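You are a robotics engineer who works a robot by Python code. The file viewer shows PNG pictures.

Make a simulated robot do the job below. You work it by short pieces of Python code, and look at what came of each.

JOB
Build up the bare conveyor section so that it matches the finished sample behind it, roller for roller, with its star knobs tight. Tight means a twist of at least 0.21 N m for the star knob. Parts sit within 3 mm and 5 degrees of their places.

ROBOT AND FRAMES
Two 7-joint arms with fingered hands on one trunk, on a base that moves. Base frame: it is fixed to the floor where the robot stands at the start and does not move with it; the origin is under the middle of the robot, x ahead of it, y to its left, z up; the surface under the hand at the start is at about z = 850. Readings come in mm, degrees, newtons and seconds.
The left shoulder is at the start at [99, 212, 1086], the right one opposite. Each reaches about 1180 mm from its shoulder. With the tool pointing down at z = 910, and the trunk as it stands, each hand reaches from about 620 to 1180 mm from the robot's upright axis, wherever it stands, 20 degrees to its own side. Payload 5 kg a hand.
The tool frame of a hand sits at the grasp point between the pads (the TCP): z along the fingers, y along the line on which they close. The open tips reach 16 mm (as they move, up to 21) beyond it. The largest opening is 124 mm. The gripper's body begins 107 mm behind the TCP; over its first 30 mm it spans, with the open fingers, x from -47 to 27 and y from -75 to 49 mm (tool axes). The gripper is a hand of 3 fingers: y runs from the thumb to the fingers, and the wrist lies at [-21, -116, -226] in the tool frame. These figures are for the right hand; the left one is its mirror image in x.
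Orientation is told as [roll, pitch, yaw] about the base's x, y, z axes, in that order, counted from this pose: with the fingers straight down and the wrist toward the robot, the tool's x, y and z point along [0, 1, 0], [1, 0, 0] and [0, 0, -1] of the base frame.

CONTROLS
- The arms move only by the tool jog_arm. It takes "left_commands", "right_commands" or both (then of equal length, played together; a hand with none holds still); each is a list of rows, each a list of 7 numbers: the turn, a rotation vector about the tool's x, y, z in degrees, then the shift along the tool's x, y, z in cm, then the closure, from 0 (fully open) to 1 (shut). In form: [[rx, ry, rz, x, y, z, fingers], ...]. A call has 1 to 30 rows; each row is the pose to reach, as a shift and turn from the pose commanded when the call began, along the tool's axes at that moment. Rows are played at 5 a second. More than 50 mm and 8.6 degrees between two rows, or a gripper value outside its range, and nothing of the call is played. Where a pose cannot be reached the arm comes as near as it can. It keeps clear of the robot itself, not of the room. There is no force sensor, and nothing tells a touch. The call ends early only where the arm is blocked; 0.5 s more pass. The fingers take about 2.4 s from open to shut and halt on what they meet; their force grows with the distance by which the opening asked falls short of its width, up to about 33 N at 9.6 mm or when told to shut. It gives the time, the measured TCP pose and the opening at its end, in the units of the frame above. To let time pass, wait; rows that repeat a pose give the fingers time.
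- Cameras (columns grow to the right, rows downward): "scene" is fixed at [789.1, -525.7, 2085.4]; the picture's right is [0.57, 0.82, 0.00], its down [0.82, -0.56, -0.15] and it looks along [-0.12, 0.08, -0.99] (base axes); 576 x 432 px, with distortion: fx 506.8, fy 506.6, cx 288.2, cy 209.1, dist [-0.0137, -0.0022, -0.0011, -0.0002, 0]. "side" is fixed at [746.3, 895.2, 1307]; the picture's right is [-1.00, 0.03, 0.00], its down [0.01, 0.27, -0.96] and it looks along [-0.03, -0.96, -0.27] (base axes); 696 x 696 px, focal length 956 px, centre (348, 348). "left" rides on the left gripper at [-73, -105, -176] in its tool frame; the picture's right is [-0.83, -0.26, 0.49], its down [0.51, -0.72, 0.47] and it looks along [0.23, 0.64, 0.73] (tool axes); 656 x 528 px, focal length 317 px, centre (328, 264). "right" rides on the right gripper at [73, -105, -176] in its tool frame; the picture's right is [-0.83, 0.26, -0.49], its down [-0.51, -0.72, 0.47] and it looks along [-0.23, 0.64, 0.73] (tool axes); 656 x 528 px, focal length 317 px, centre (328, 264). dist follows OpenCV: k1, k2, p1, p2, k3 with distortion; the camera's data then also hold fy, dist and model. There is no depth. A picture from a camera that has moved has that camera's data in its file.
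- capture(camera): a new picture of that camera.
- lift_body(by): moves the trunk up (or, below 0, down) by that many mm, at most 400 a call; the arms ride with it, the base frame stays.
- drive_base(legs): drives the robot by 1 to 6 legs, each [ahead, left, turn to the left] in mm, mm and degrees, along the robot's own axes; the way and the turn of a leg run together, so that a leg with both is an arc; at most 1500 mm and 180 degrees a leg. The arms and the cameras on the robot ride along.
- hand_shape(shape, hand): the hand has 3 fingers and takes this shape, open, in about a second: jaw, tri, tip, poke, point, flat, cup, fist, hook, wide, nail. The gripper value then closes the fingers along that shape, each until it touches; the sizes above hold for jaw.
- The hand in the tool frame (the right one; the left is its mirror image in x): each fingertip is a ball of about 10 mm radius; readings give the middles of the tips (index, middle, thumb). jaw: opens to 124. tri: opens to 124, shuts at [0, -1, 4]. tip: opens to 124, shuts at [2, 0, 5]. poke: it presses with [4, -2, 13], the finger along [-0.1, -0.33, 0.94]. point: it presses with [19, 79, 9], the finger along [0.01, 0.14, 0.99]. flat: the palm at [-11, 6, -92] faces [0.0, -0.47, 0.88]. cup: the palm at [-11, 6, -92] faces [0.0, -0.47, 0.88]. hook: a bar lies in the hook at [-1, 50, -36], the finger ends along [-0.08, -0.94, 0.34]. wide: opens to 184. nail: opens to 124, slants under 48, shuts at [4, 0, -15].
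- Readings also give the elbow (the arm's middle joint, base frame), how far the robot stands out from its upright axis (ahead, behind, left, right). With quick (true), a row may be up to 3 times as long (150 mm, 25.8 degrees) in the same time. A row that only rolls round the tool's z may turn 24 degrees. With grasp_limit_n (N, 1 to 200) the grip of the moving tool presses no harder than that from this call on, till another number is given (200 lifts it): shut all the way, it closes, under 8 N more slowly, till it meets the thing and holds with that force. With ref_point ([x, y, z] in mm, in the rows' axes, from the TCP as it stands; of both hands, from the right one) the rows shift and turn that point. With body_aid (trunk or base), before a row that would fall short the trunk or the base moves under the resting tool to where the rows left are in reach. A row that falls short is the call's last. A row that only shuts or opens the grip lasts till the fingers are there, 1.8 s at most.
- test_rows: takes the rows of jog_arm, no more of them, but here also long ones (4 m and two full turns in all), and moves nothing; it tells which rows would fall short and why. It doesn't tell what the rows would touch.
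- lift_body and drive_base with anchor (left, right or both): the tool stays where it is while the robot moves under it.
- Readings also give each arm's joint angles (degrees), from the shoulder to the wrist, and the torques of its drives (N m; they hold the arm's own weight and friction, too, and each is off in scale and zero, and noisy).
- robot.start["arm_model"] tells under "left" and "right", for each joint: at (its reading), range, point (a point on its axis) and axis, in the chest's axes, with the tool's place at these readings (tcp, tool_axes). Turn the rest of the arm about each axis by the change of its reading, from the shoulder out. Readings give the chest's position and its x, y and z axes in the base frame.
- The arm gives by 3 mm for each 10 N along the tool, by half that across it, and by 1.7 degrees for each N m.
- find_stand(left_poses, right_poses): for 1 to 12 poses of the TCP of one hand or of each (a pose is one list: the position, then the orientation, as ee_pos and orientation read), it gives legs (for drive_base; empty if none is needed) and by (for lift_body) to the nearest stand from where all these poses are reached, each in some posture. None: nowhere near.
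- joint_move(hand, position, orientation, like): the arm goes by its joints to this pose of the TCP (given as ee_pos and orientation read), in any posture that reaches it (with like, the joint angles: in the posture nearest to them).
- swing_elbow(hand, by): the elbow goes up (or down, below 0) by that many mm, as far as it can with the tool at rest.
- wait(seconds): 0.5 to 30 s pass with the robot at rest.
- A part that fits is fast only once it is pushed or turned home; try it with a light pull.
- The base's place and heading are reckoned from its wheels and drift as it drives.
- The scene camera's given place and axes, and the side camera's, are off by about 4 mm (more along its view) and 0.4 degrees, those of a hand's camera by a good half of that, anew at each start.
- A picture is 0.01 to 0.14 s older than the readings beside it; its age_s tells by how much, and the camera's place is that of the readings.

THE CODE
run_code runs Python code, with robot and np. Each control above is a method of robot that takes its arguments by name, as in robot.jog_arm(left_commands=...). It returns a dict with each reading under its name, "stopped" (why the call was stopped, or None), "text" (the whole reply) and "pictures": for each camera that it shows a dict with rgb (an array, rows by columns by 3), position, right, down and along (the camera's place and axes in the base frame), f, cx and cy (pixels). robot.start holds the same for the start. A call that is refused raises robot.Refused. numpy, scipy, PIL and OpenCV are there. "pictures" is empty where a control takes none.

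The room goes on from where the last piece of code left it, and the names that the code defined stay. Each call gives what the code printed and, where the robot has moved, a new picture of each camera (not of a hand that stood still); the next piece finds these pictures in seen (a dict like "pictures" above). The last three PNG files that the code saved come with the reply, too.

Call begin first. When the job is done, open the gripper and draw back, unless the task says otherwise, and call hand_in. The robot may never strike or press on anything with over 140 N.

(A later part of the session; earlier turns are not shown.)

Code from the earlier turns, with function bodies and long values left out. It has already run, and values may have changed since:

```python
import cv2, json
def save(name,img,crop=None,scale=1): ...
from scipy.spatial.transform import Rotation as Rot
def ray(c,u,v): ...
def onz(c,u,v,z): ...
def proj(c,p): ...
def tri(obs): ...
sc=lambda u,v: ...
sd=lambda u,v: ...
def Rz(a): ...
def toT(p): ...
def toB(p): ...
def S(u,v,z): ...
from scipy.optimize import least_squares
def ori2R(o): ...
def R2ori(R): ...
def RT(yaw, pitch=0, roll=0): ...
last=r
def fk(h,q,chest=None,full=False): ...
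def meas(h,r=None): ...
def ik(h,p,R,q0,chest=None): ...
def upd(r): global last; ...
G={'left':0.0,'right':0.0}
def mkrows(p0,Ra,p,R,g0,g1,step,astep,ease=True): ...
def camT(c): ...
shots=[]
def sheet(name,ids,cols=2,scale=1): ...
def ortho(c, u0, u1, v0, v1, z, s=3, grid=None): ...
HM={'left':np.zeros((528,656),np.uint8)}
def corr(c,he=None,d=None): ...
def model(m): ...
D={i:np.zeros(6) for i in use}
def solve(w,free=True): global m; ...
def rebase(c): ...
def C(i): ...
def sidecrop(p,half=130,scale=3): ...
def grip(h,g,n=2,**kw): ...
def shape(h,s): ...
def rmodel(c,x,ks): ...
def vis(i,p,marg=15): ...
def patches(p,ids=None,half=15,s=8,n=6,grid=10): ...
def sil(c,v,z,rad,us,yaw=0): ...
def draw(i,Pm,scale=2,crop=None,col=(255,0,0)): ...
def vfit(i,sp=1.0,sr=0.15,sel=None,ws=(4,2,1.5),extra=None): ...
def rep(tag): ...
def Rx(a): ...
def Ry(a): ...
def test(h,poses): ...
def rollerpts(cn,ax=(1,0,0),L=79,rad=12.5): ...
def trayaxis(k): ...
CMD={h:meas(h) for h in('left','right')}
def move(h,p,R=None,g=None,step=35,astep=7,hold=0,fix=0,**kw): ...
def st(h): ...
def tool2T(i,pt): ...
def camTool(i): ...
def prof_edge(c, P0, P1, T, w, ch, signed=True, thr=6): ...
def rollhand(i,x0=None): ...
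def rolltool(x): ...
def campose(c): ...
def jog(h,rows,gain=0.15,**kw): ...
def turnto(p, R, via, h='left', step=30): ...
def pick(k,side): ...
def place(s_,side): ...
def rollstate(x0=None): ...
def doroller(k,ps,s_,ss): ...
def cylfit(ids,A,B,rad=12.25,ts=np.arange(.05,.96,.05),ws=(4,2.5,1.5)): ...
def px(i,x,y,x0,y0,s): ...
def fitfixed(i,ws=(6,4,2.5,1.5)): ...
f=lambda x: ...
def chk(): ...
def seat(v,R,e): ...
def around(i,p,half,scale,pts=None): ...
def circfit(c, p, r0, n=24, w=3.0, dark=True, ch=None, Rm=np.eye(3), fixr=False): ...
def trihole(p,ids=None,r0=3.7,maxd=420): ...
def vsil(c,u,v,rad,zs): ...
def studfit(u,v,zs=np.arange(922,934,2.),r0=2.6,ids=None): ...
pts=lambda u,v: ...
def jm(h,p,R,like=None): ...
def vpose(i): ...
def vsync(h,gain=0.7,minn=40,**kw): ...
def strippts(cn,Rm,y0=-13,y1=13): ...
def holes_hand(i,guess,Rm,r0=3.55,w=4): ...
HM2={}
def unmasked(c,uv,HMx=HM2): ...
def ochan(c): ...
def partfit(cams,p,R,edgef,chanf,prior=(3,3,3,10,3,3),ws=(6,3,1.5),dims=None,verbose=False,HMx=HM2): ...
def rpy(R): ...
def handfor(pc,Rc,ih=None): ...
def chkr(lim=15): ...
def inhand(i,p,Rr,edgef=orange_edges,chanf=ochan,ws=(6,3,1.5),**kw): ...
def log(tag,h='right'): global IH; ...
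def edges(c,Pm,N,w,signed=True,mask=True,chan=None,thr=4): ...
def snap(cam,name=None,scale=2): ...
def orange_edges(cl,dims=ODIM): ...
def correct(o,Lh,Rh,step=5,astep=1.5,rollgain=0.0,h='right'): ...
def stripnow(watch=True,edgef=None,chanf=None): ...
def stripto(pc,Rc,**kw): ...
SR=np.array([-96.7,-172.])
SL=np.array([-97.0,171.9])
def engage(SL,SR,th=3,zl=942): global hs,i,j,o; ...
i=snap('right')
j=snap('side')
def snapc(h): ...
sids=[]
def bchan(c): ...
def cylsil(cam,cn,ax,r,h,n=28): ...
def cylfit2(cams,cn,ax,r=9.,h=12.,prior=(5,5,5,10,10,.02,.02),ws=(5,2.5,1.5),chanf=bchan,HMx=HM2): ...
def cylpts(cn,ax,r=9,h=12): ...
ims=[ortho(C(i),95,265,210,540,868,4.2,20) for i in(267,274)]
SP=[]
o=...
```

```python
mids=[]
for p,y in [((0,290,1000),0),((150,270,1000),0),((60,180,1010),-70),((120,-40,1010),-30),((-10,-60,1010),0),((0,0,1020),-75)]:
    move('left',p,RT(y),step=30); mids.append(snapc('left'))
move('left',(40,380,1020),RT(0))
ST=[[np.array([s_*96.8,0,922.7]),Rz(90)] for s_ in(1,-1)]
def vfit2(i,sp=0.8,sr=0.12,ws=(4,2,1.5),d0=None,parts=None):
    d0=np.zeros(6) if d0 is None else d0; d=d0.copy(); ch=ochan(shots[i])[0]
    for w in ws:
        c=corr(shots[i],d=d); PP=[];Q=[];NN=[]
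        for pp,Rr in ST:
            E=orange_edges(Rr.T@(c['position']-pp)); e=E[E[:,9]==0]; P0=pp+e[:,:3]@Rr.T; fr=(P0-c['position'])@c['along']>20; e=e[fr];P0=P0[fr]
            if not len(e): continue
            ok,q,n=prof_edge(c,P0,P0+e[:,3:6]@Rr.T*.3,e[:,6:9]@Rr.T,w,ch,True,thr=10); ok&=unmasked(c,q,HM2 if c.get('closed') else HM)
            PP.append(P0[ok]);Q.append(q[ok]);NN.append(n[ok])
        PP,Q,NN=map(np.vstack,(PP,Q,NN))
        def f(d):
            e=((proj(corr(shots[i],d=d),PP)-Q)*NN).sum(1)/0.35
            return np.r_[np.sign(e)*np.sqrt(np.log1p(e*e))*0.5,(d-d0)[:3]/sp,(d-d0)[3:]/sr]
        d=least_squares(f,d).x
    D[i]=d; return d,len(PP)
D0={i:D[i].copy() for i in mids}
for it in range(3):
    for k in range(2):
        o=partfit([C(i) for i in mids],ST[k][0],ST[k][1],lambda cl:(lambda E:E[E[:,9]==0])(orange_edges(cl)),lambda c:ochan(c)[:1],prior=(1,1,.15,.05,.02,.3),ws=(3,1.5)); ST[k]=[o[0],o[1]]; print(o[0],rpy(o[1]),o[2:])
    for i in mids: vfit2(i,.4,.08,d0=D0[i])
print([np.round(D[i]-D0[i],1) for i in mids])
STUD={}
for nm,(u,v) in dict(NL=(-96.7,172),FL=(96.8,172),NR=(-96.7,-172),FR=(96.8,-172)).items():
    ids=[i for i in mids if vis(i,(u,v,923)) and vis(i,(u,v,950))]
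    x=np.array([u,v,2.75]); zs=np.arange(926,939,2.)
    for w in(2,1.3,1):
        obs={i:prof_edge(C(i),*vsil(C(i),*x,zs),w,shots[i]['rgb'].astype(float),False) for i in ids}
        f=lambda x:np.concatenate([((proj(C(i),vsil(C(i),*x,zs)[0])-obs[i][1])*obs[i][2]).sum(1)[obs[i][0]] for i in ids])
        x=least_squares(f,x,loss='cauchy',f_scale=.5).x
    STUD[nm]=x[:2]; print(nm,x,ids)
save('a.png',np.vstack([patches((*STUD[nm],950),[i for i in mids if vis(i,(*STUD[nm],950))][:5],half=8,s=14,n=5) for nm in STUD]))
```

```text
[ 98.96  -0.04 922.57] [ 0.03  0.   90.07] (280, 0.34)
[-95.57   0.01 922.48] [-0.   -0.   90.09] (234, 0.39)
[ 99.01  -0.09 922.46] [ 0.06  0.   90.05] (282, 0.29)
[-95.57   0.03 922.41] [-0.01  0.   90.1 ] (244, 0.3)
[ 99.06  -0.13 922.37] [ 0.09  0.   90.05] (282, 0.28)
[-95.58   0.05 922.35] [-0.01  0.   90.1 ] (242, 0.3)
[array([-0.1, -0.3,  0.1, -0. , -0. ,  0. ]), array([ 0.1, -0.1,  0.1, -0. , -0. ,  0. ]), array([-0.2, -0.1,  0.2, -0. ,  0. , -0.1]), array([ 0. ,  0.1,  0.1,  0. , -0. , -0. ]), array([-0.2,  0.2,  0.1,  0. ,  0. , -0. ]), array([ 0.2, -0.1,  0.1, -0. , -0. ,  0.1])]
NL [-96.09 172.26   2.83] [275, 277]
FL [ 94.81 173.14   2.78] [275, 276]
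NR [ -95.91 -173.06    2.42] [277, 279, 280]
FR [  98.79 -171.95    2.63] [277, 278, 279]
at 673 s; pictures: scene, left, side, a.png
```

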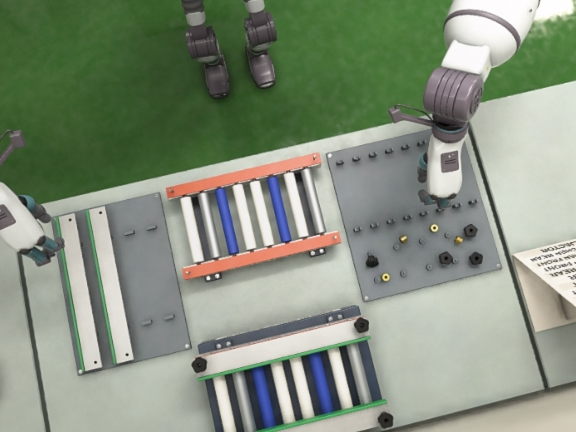

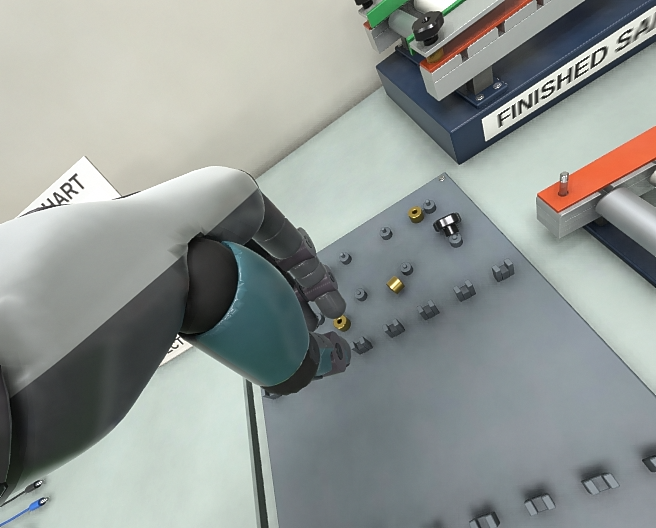

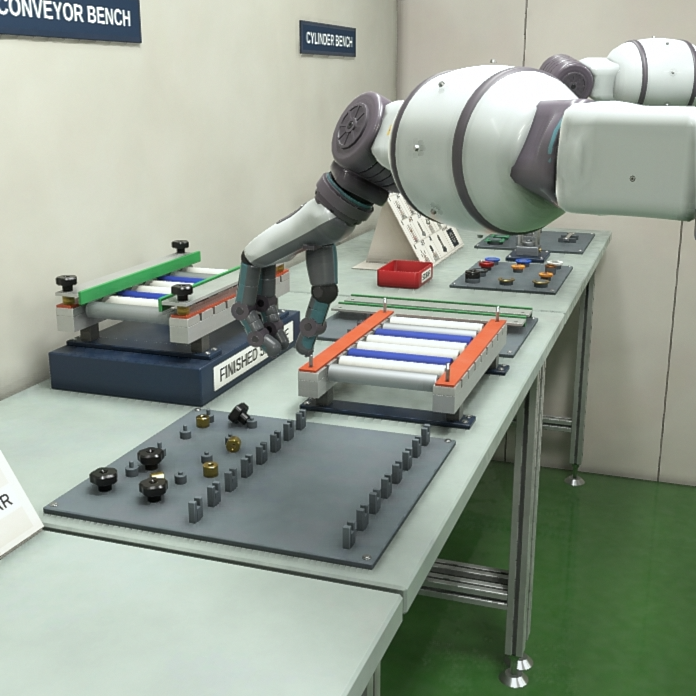

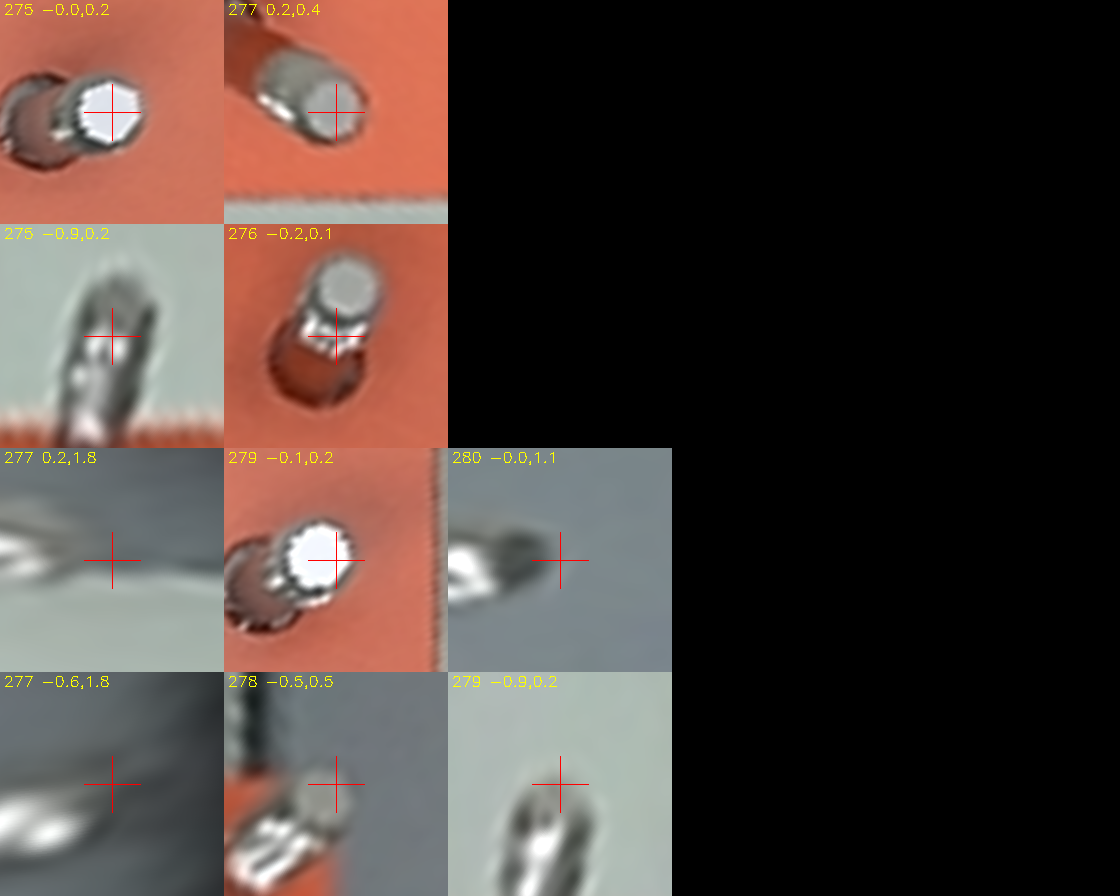

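```python
for k in range(2): ST[k][0]=ST[k][0]+[-1.45,0,0.1]
STUD=dict(NL=np.array([-97.4,172.3]),FL=np.array([97.25,172.2]),NR=np.array([-97.0,-172.1]),FR=np.array([97.3,-171.9])); ZS=948.7
shape('left','tri')
move('left',(185,352,930),RT(0),g=0.79,step=25); grip('left',0.79,2); move('left',(20,352,930),RT(0),step=25); move('left',(20,352,880),RT(0),step=10); st('left'); print(last['left_fingertips'])
def shiftof(a,b,box):
    x0,y0,x1,y1=box; A=cv2.resize(a[y0:y1,x0:x1].mean(2).astype(np.float32),None,fx=6,fy=6,interpolation=cv2.INTER_CUBIC); B=cv2.resize(b[y0-6:y1+6,x0-6:x1+6].mean(2).astype(np.float32),None,fx=6,fy=6,interpolation=cv2.INTER_CUBIC)
    r_=cv2.matchTemplate(B,A,cv2.TM_CCOEFF_NORMED); return np.array(cv2.minMaxLoc(r_)[3])/6-6
i0=snap('left')
for z in(876,874.5,873,871.5,870,868.5):
    move('left',(20,352,z),RT(0),step=3,gain=0); i=snap('left')
    e=(meas('left')[0][2]+shots[i]['pose'][0][2])/2-z
    s1=shiftof(shots[i0]['rgb'],shots[i]['rgb'],(308,262,334,296)); s2=shiftof(shots[i0]['rgb'],shots[i]['rgb'],(322,348,352,380))
    print(z,round(e,1),np.array(last['left_fingertips'])[:,2],s1,s2,np.round(last['left_joint torques'][:4],1))
    if e>2: break
move('left',(20,352,900),RT(0),step=10,gain=0)
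save('a.png',np.hstack([draw(j,np.zeros((0,3)),4,(260,230,400,410)) for j in(i0,i)]))
```

```text
left p [ 19.8 351.6 879.3] err [-0.2 -0.4 -0.6] rpy [0.1 0.1 0.1] gap 26.2 q [112  59 -98 103  52 -54  58]
[[-11.9, 22.8, 5.4], [13.6, 23.8, 4.4], [-0.6, -23.1, 2.8]]
876 0.6 [5.4 4.4 2.8] [0. 0.] [0. 0.] [41.7  2.8 18.8  0.1]
874.5 0.9 [5.4 4.4 2.8] [0. 0.] [0. 0.] [41.9 -0.2 20.1 -1.2]
873 0.4 [5.4 4.4 2.8] [0. 0.] [0. 0.] [40.2  0.8 18.8 -1.9]
871.5 2.9 [5.4 4.4 4.5] [0. 0.] [-0.67 -1.17] [38.9  2.8 16.  -2.2]
at 684 s; pictures: scene, left, side, a.png
```

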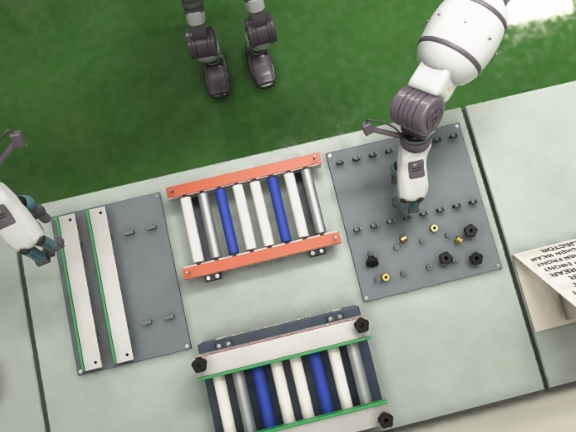

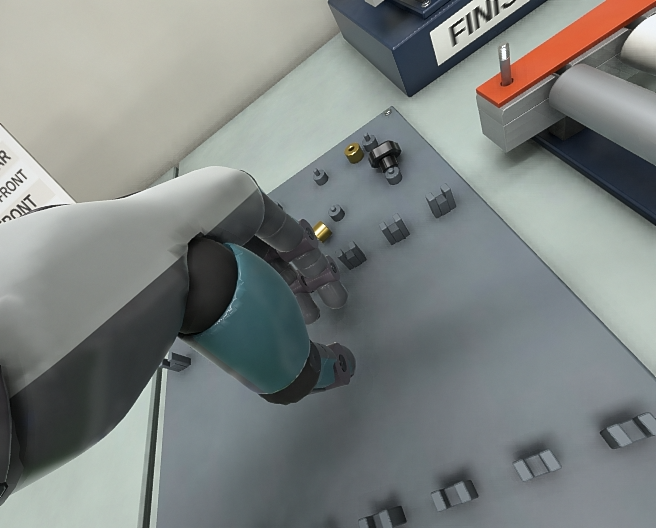

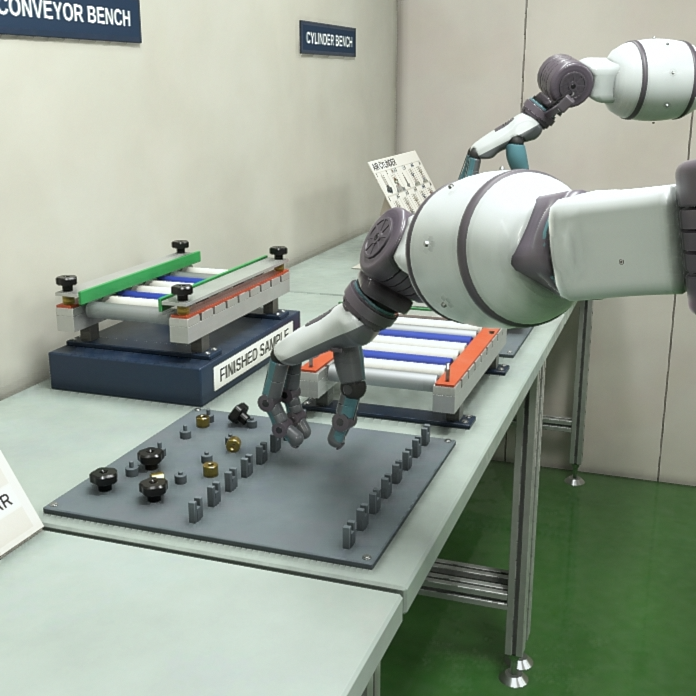

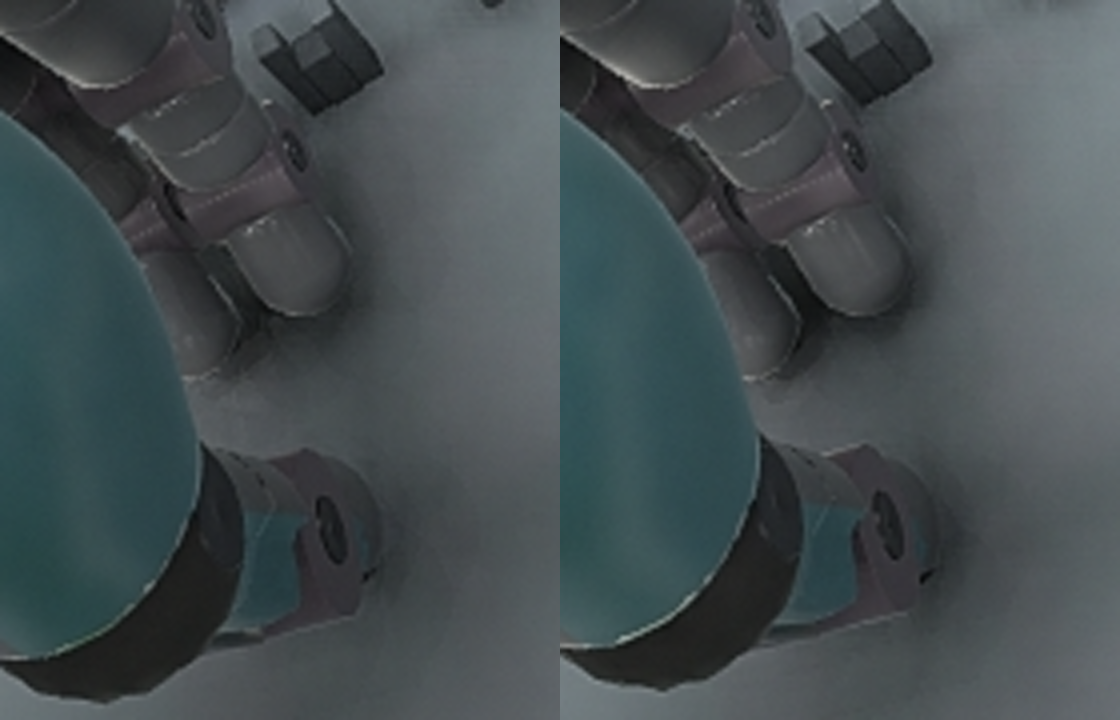

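```python
ZP=857.3
def seespacer(cn,ax,prior=(5,5,.3,.3,.3,.02,.02),r=8.75,h=13.8):
    i=snap('left'); c=camTool(i); p,R=CMD['left']
    o=cylfit2([c],R.T@(np.array(cn,float)-p),R.T@np.array(ax,float),r,h,prior=prior,ws=(6,3,1.5,1.5))
    return i,p+R@o[0],R@o[1],o
R=RT(-15); cn=np.array([127.4,420.6,864.3])
move('left',(60,400,915),R,step=20); move('left',cn+R@[22,0,0]+[0,0,42],R,step=15); st('left')
i,cw,aw,o=seespacer(cn,(0,0,1)); print(cw,aw,o[2:])
save('a.png',draw(camTool(i),cylpts(o[0],o[1],8.75,13.8),5,(290,240,450,400)))
```

```text
left p [133.5 443.7 905.6] err [ 0.3  1.6 -0.6] rpy [ -0.2   0.  -15.2] gap 25.2 q [112  53 -95  75  84 -44  10]
[127.78 420.51 864.22] [-0. -0.  1.] (np.float64(8.74), np.float64(13.8), 36, 0.24)
at 687 s; pictures: scene, left, side, a.png
```

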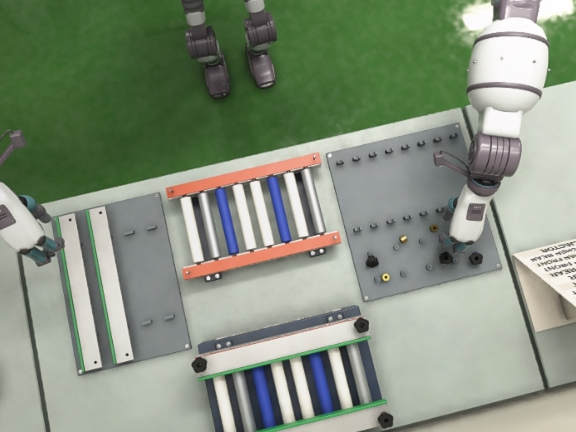

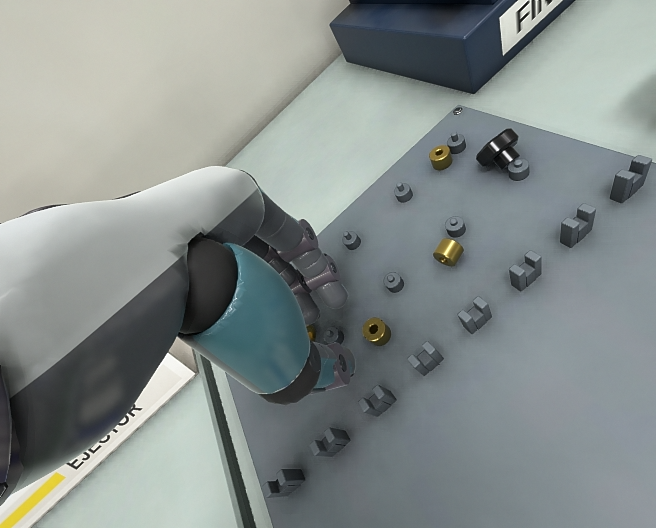

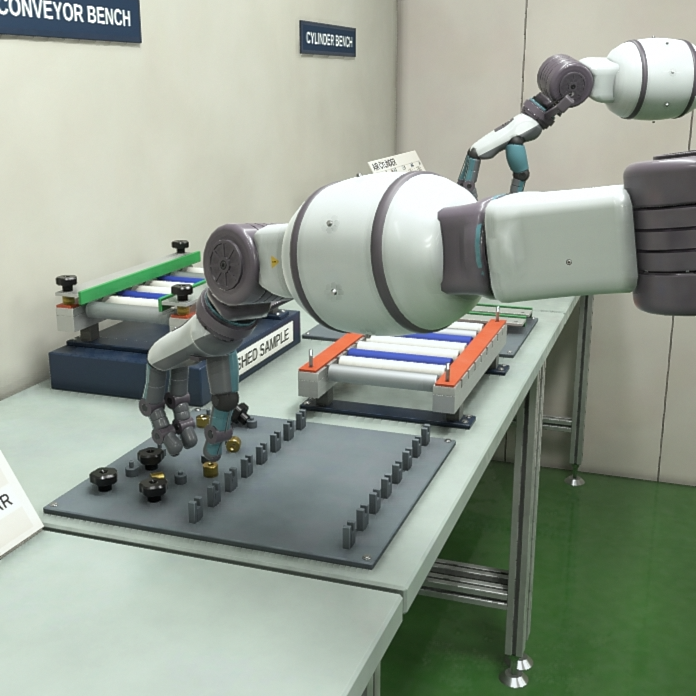

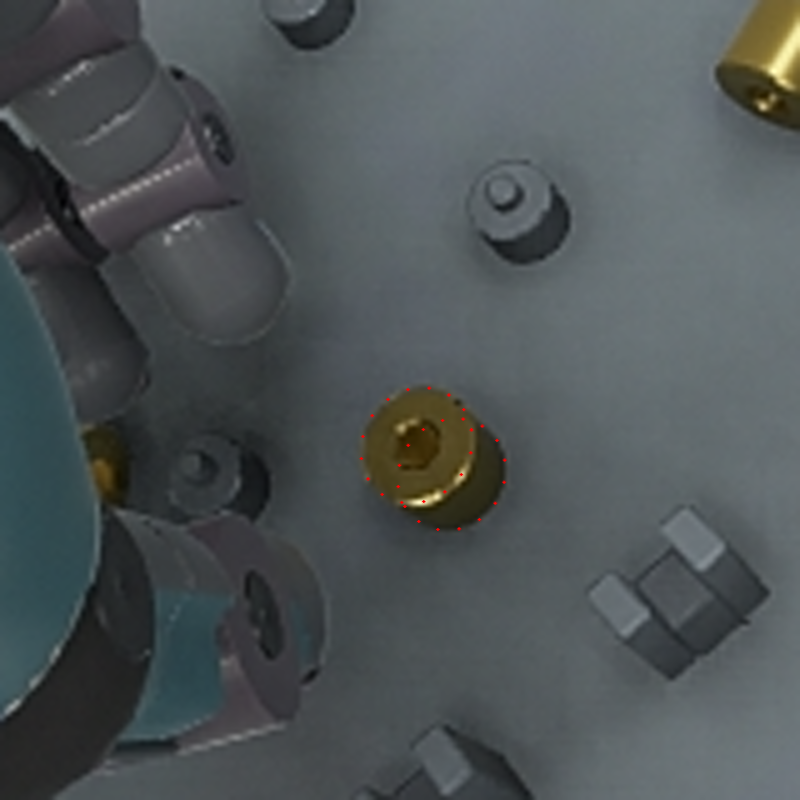

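```python
move('left',[cw[0],cw[1],895],R,step=10,gain=0); move('left',[cw[0],cw[1],873.5],R,step=5,gain=0); st('left')
def tv(i,pts=None,sc_=5): return draw(camTool(i),np.zeros((0,3)) if pts is None else pts,sc_,(290,285,380,385))
def tips(h='left'): return last[h+'_finger_gap'],np.array(last[h+'_fingertips']).tolist()
i0=snap('left'); grip('left',1.0,4,grasp_limit_n=8); i1=snap('left'); print(tips()); st('left')
move('left',[cw[0],cw[1],879],R,step=2,gain=0); i2=snap('left'); print(tips())
upd(robot.wait(seconds=6)); i3=snap('left'); print(tips())
save('a.png',np.hstack([tv(i,cylpts((0,0,9.2),(0,0,1),8.75,13.8)) for i in(i0,i1,i2,i3)]))
save('b.png',sidecrop(meas('left')[0],45,10))
```

```text
left p [126.9 420.2 875.5] err [-0.9 -0.3  2. ] rpy [ -0.1   0.3 -15.1] gap 25.2 q [111  52 -97  76  81 -42  14]
(7.8, [[-13.3, 12.4, 4.9], [11.4, 13.5, 3.8], [1.4, -15.6, 2.7]])
left p [127.4 419.9 875.4] err [-0.4 -0.7  1.9] rpy [ -0.1   0.3 -15.1] gap 7.8 q [111  52 -97  76  81 -42  14]
(6.1, [[-13.1, 11.8, 5.0], [11.4, 13.5, 3.8], [0.0, -15.0, 4.1]])
(7.8, [[-13.1, 11.8, 5.0], [12.8, 12.9, 3.7], [-0.8, -15.2, 3.2]])
at 698 s; pictures: scene, left, side, a.png, b.png
```

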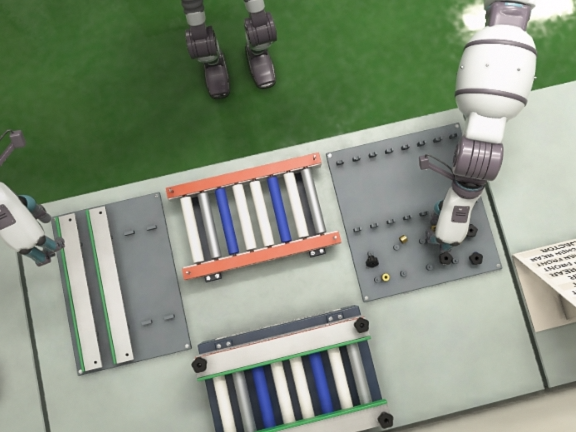

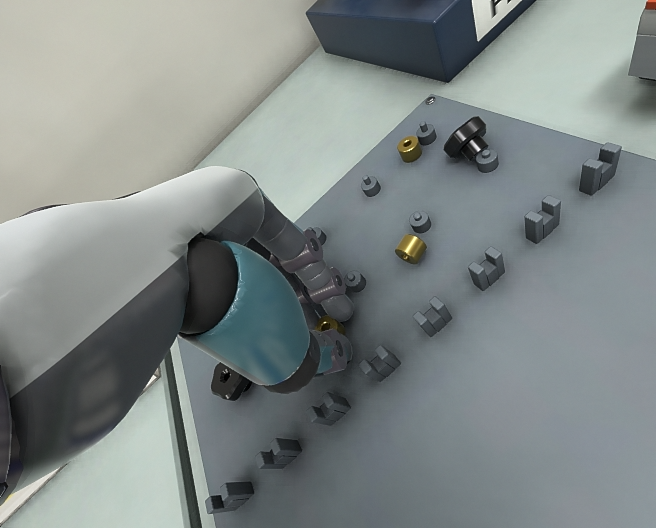

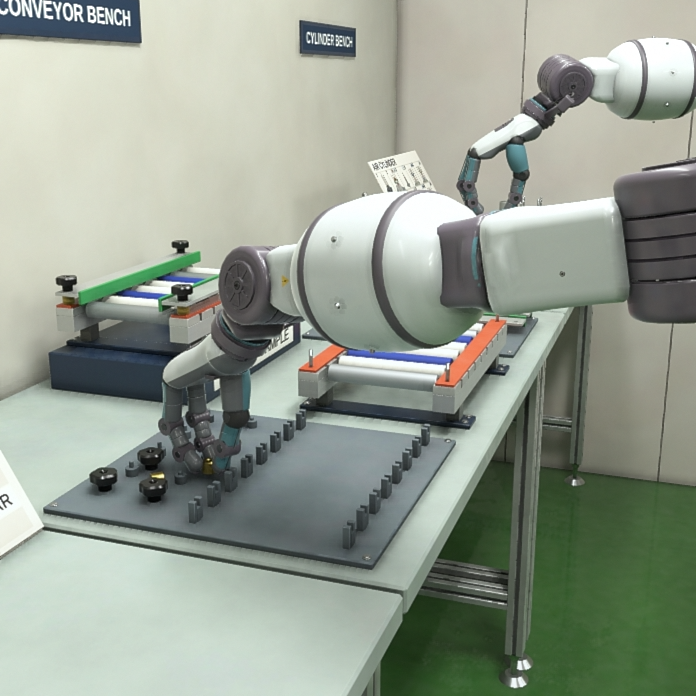

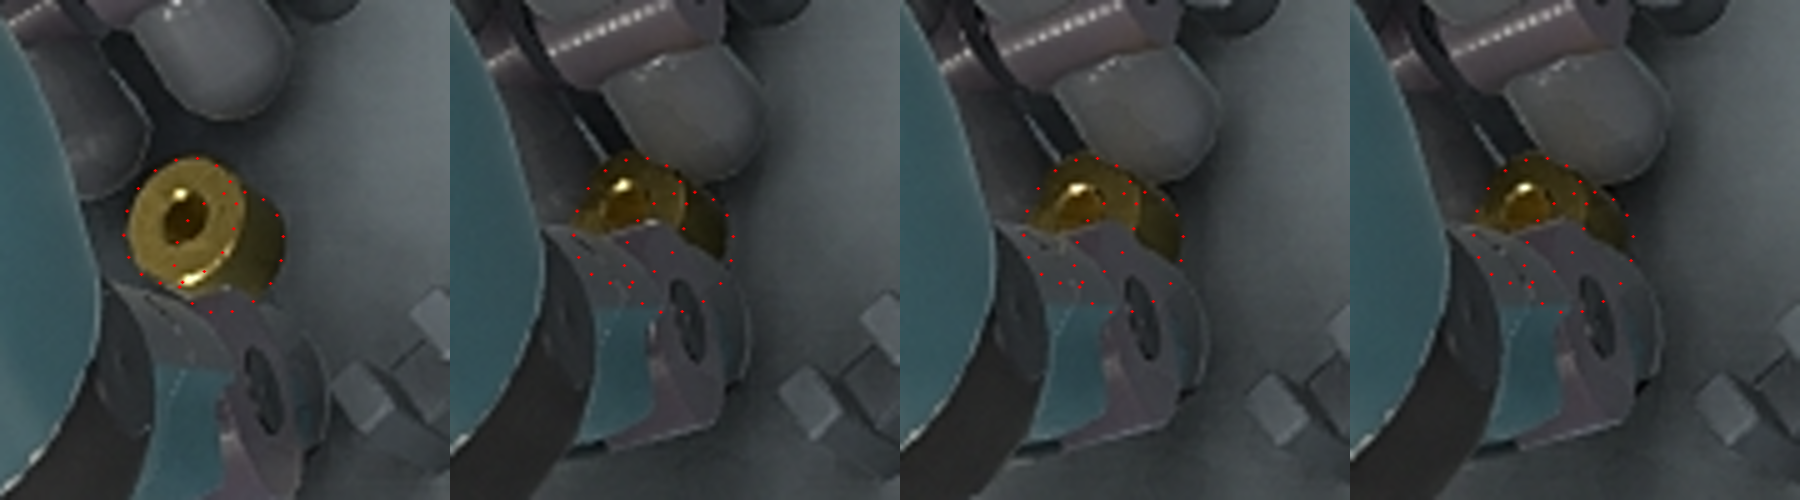

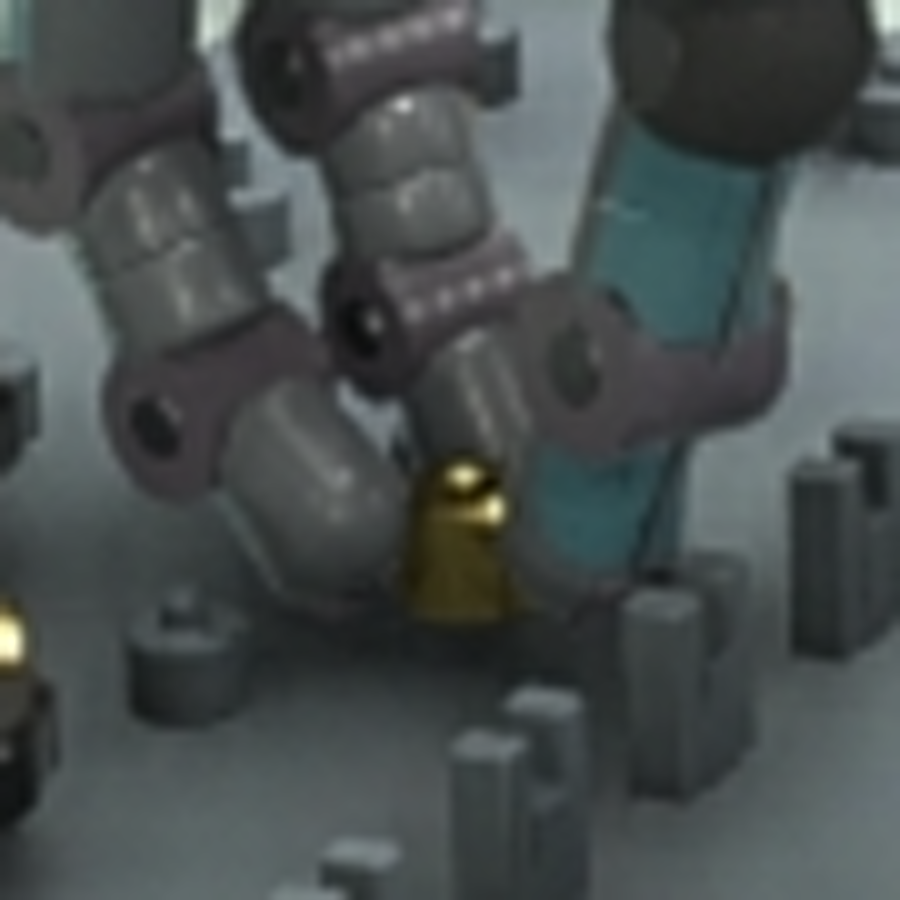

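```python
TM={'left':np.zeros((528,656),np.uint8)}
cv2.fillPoly(TM['left'],[np.array([(0,200),(300,200),(303,300),(311,326),(333,326),(343,334),(354,342),(356,400),(0,528)],np.int32)],1)
def spacerhand(i,z=9.2,xy=(0,.5),ax=(0,0,-1),prior=(2,2,.5,1.5,1.5,.02,.02)):
    return cylfit2([camTool(i)],(xy[0],xy[1],z),ax,8.75,13.8,prior=prior,ws=(3,2,1.5),HMx=TM)
def vsync2(h,gain=0.8):
    i=snapc(h); d,n=vfit2(i,d0=D[i].copy()); p,R=vpose(i); p0,Ra=CMD[h]
    print('vis-cmd',np.round(p-p0,2),np.round(Rot.from_matrix(R@Ra.T).as_rotvec(degrees=True),2),n)
    if n>=12 and np.linalg.norm(p-p0)<4: CMD[h]=(p0+gain*(p-p0),Rot.from_rotvec(gain*Rot.from_matrix(R@Ra.T).as_rotvec()).as_matrix()@Ra)
    return i
def held(lim=2.5):
    assert last['left_finger_gap']>lim,'lost'; 
for i in(i1,i2,i3): print(spacerhand(i))
move('left',[cw[0],cw[1],920],R,step=10); held(); move('left',[110,300,975],R,step=15); held()
S=STUD['FL']; move('left',[S[0],S[1]+30,975],R,step=15); held(); print(tips())
i=vsync2('left'); o=spacerhand(i); print(o)
save('a.png',np.hstack([tv(i,cylpts(o[0],o[1],8.75,13.8)),patches((*S,ZS),[i],half=10,s=25,n=1),cv2.resize(sidecrop(meas('left')[0]-[0,10,15],40,6),(500,500))]))
```

```text
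(array([0.68, 1.14, 9.17]), array([-0.01,  0.  , -1.  ]), np.float64(8.75), np.float64(13.8), 16, 0.17)
(array([0.22, 0.57, 9.19]), array([-0.,  0., -1.]), np.float64(8.75), np.float64(13.8), 16, 0.15)
(array([0.74, 0.8 , 9.17]), array([-0.01,  0.01, -1.  ]), np.float64(8.75), np.float64(13.8), 16, 0.21)
(6.5, [[-13.0, 10.5, 4.0], [13.6, 13.8, 4.9], [0.8, -14.9, 3.4]])
vis-cmd [-1.   -0.01  0.22] [-0.04  0.14 -0.  ] 69
(array([0.68, 0.82, 9.17]), array([ 0.01, -0.01, -1.  ]), np.float64(8.75), np.float64(13.8), 17, 0.32)
at 703 s; pictures: scene, left, side, a.png
```

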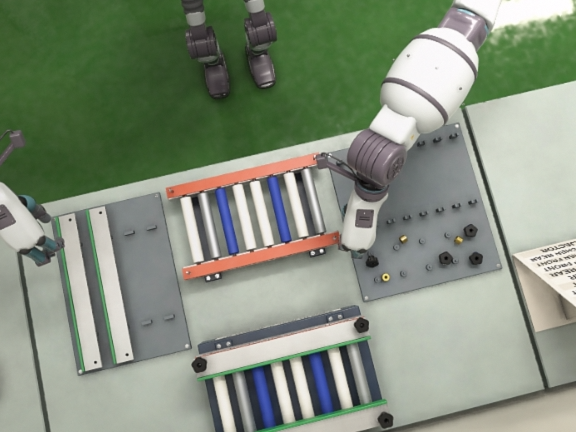

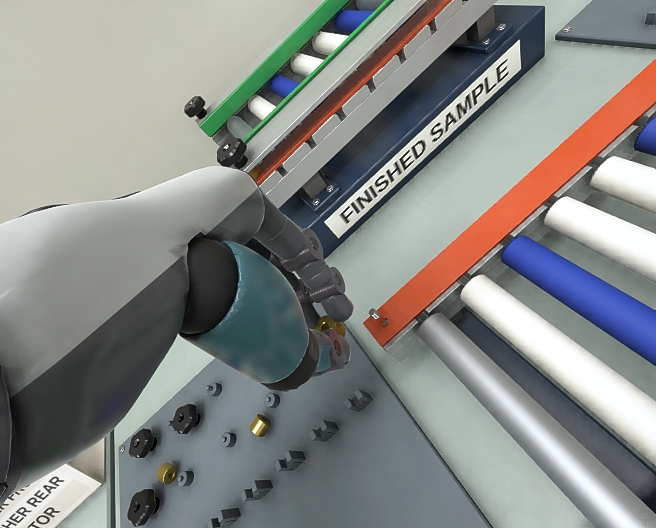

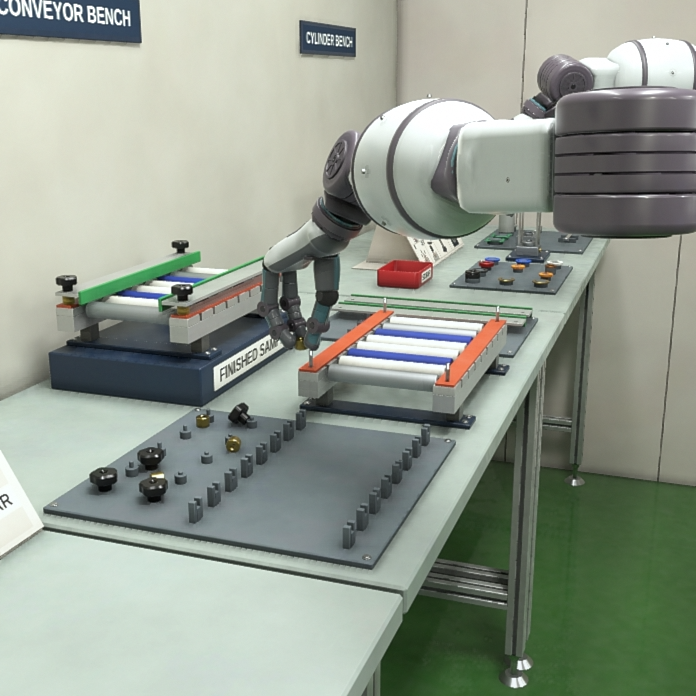

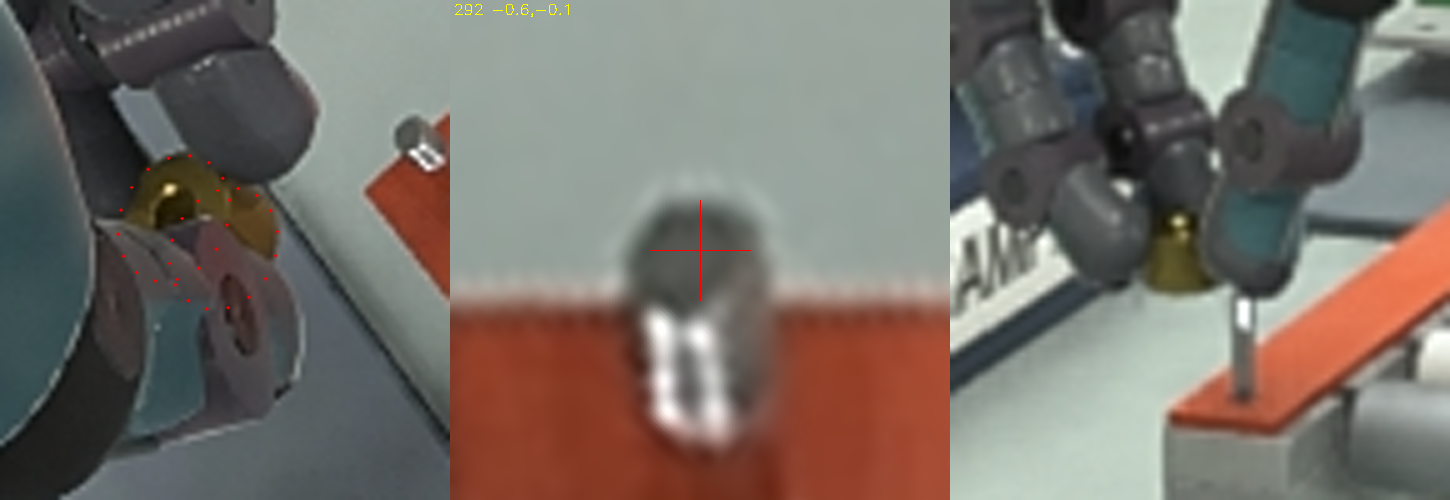

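```python
import inspect
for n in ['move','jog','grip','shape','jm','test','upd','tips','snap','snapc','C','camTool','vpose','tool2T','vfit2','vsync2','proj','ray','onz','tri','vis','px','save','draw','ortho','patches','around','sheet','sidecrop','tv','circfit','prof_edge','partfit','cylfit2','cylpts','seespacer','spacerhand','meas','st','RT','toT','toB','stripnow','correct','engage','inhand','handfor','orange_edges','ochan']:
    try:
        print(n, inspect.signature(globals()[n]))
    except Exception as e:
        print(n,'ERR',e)
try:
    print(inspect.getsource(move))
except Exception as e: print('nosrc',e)
print(CMD['left'], G)
st('left')
```

```text
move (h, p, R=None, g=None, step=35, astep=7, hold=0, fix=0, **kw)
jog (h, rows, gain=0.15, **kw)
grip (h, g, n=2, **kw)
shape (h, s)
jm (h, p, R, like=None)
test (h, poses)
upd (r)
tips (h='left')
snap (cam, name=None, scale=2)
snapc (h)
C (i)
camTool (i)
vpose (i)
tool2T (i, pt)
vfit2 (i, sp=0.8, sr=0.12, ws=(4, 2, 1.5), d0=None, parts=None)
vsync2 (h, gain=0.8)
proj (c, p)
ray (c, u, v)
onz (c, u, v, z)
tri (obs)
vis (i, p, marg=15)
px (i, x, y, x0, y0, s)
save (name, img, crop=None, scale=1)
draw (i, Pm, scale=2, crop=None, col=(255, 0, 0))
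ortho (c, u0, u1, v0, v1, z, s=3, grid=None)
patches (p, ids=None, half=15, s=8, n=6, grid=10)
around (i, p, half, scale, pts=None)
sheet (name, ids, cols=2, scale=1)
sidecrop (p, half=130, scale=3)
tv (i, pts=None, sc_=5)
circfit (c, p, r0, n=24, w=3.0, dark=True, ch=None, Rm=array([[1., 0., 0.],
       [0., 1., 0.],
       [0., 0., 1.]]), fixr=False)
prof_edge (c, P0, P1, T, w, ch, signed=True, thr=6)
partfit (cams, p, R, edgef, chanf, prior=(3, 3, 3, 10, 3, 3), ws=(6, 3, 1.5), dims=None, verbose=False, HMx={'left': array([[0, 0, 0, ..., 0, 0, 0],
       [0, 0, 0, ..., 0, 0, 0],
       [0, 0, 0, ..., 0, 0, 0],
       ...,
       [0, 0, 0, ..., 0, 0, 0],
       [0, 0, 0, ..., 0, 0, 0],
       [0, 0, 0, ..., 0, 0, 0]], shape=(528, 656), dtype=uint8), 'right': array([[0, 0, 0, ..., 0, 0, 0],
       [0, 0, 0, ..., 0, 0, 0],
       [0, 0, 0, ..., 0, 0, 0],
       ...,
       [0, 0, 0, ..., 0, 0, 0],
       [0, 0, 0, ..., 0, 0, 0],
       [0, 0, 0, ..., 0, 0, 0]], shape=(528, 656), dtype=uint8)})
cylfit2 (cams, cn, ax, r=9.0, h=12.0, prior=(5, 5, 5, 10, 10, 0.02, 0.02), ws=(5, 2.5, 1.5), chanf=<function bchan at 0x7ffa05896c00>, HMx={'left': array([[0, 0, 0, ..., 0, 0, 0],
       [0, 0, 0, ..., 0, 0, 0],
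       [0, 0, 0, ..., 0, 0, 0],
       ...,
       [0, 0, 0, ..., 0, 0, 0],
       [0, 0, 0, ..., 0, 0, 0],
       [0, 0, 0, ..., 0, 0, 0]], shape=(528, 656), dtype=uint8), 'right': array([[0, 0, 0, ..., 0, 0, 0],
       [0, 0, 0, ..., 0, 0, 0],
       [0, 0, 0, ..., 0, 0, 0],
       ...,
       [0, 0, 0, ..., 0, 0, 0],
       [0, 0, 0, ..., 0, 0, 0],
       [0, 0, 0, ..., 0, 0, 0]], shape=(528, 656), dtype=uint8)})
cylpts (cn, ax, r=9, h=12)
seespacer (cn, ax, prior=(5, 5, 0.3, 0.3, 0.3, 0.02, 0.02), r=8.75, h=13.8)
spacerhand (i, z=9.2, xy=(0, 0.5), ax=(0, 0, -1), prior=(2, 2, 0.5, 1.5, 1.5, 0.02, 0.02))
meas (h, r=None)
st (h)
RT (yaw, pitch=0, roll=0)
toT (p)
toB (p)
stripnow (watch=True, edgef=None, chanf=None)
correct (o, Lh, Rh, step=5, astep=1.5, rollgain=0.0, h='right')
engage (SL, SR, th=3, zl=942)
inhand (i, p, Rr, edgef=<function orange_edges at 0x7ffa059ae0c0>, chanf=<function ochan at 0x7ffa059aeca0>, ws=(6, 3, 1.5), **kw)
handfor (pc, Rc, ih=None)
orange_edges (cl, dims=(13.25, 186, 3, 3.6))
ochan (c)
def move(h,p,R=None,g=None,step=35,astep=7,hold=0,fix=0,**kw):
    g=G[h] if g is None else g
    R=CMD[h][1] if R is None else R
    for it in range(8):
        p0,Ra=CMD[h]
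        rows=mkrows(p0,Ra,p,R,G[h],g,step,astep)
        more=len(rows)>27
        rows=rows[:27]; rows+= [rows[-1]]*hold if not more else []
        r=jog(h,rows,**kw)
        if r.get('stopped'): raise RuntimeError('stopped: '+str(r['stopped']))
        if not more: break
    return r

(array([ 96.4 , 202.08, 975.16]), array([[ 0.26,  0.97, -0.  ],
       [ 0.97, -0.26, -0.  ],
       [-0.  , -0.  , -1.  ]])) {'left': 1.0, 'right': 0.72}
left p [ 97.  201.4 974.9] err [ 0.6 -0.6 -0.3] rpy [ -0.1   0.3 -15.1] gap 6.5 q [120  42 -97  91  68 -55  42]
at 703 s; pictures: none, as the robot has not moved
```

```python
i=snap('left','l.png',2); j=snap('scene','s.png',2); k=snap('side','d.png',1)
```

```text
at 703 s; pictures: l.png, s.png, d.png
```

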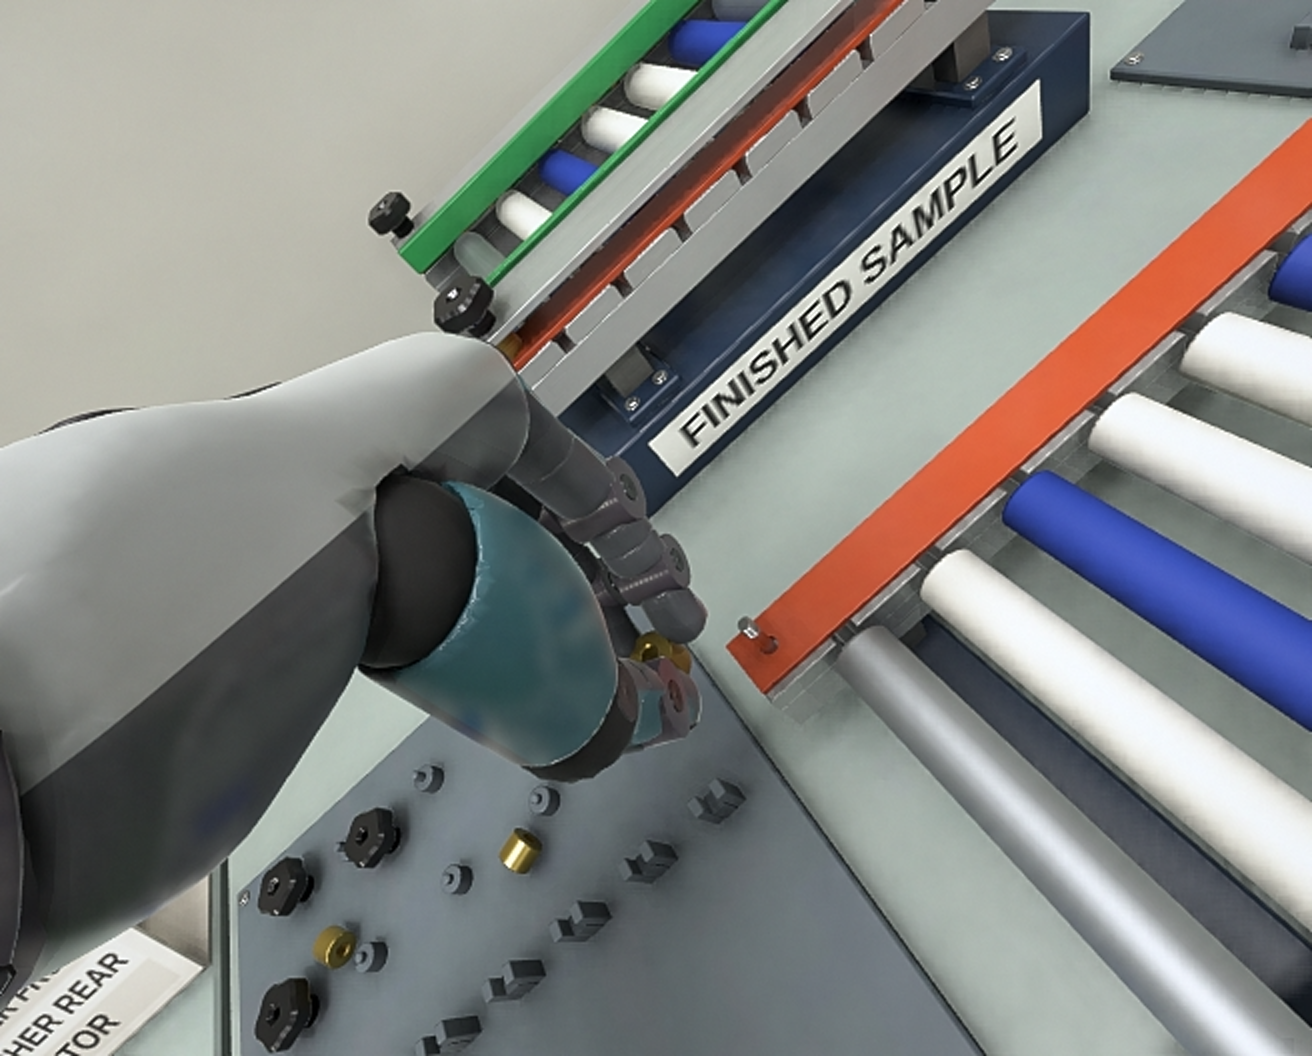

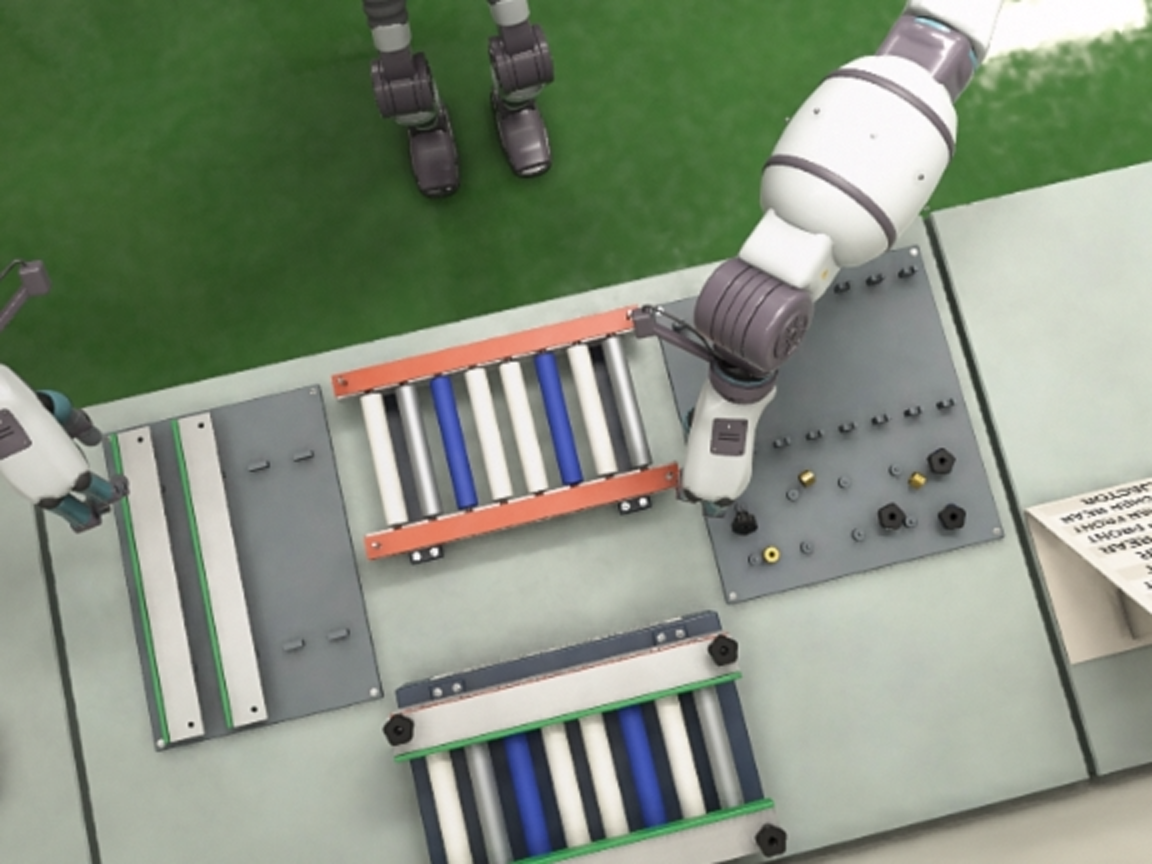

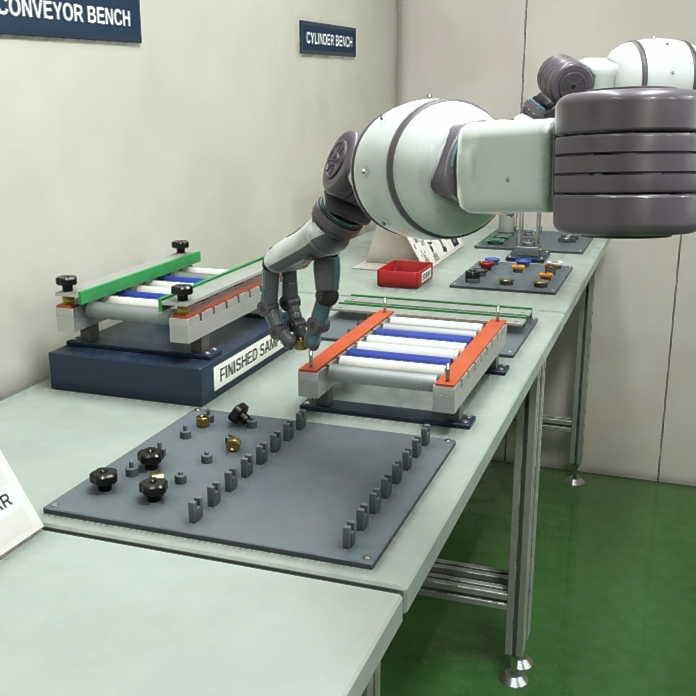

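```python
R=RT(-15)
i=snapc('left'); o=spacerhand(i,xy=(.7,.8)); print(o)
sp=np.array(o[0]); 
def over(stud,sp,z,R): 
    s=STUD[stud]; d=R@np.array([sp[0],sp[1],0.]); return np.array([s[0]-d[0],s[1]-d[1],z])
move('left',over('FL',sp,968,R),R,step=10)
i=vsync2('left'); o=spacerhand(i,xy=sp[:2]); print(o); print('spacer in bench',tool2T(i,o[0]), STUD['FL'])
save('a.png',np.hstack([tv(i,cylpts(o[0],o[1],8.75,13.8),7)[:600,:600],sidecrop(np.array([97,172,950.]),50,6)]))
st('left')
```

```text
(array([0.73, 0.83, 9.2 ]), array([ 0.01, -0.01, -1.  ]), np.float64(8.75), np.float64(13.8), 17, 0.23)
vis-cmd [-0.4  -0.33  0.08] [-0.09 -0.07  0.01] 66
(array([0.92, 0.95, 9.19]), array([ 0.01, -0.  , -1.  ]), np.float64(8.75), np.float64(13.8), 15, 0.12)
spacer in bench [ 97.12 171.93 958.74] [ 97.25 172.2 ]
left p [ 96.9 171.3 967. ] err [ 0.8 -0.1 -0.9] rpy [ -0.1  -0.3 -14.9] gap 7.7 q [120  40 -98  91  66 -55  46]
at 705 s; pictures: scene, left, side, a.png
```

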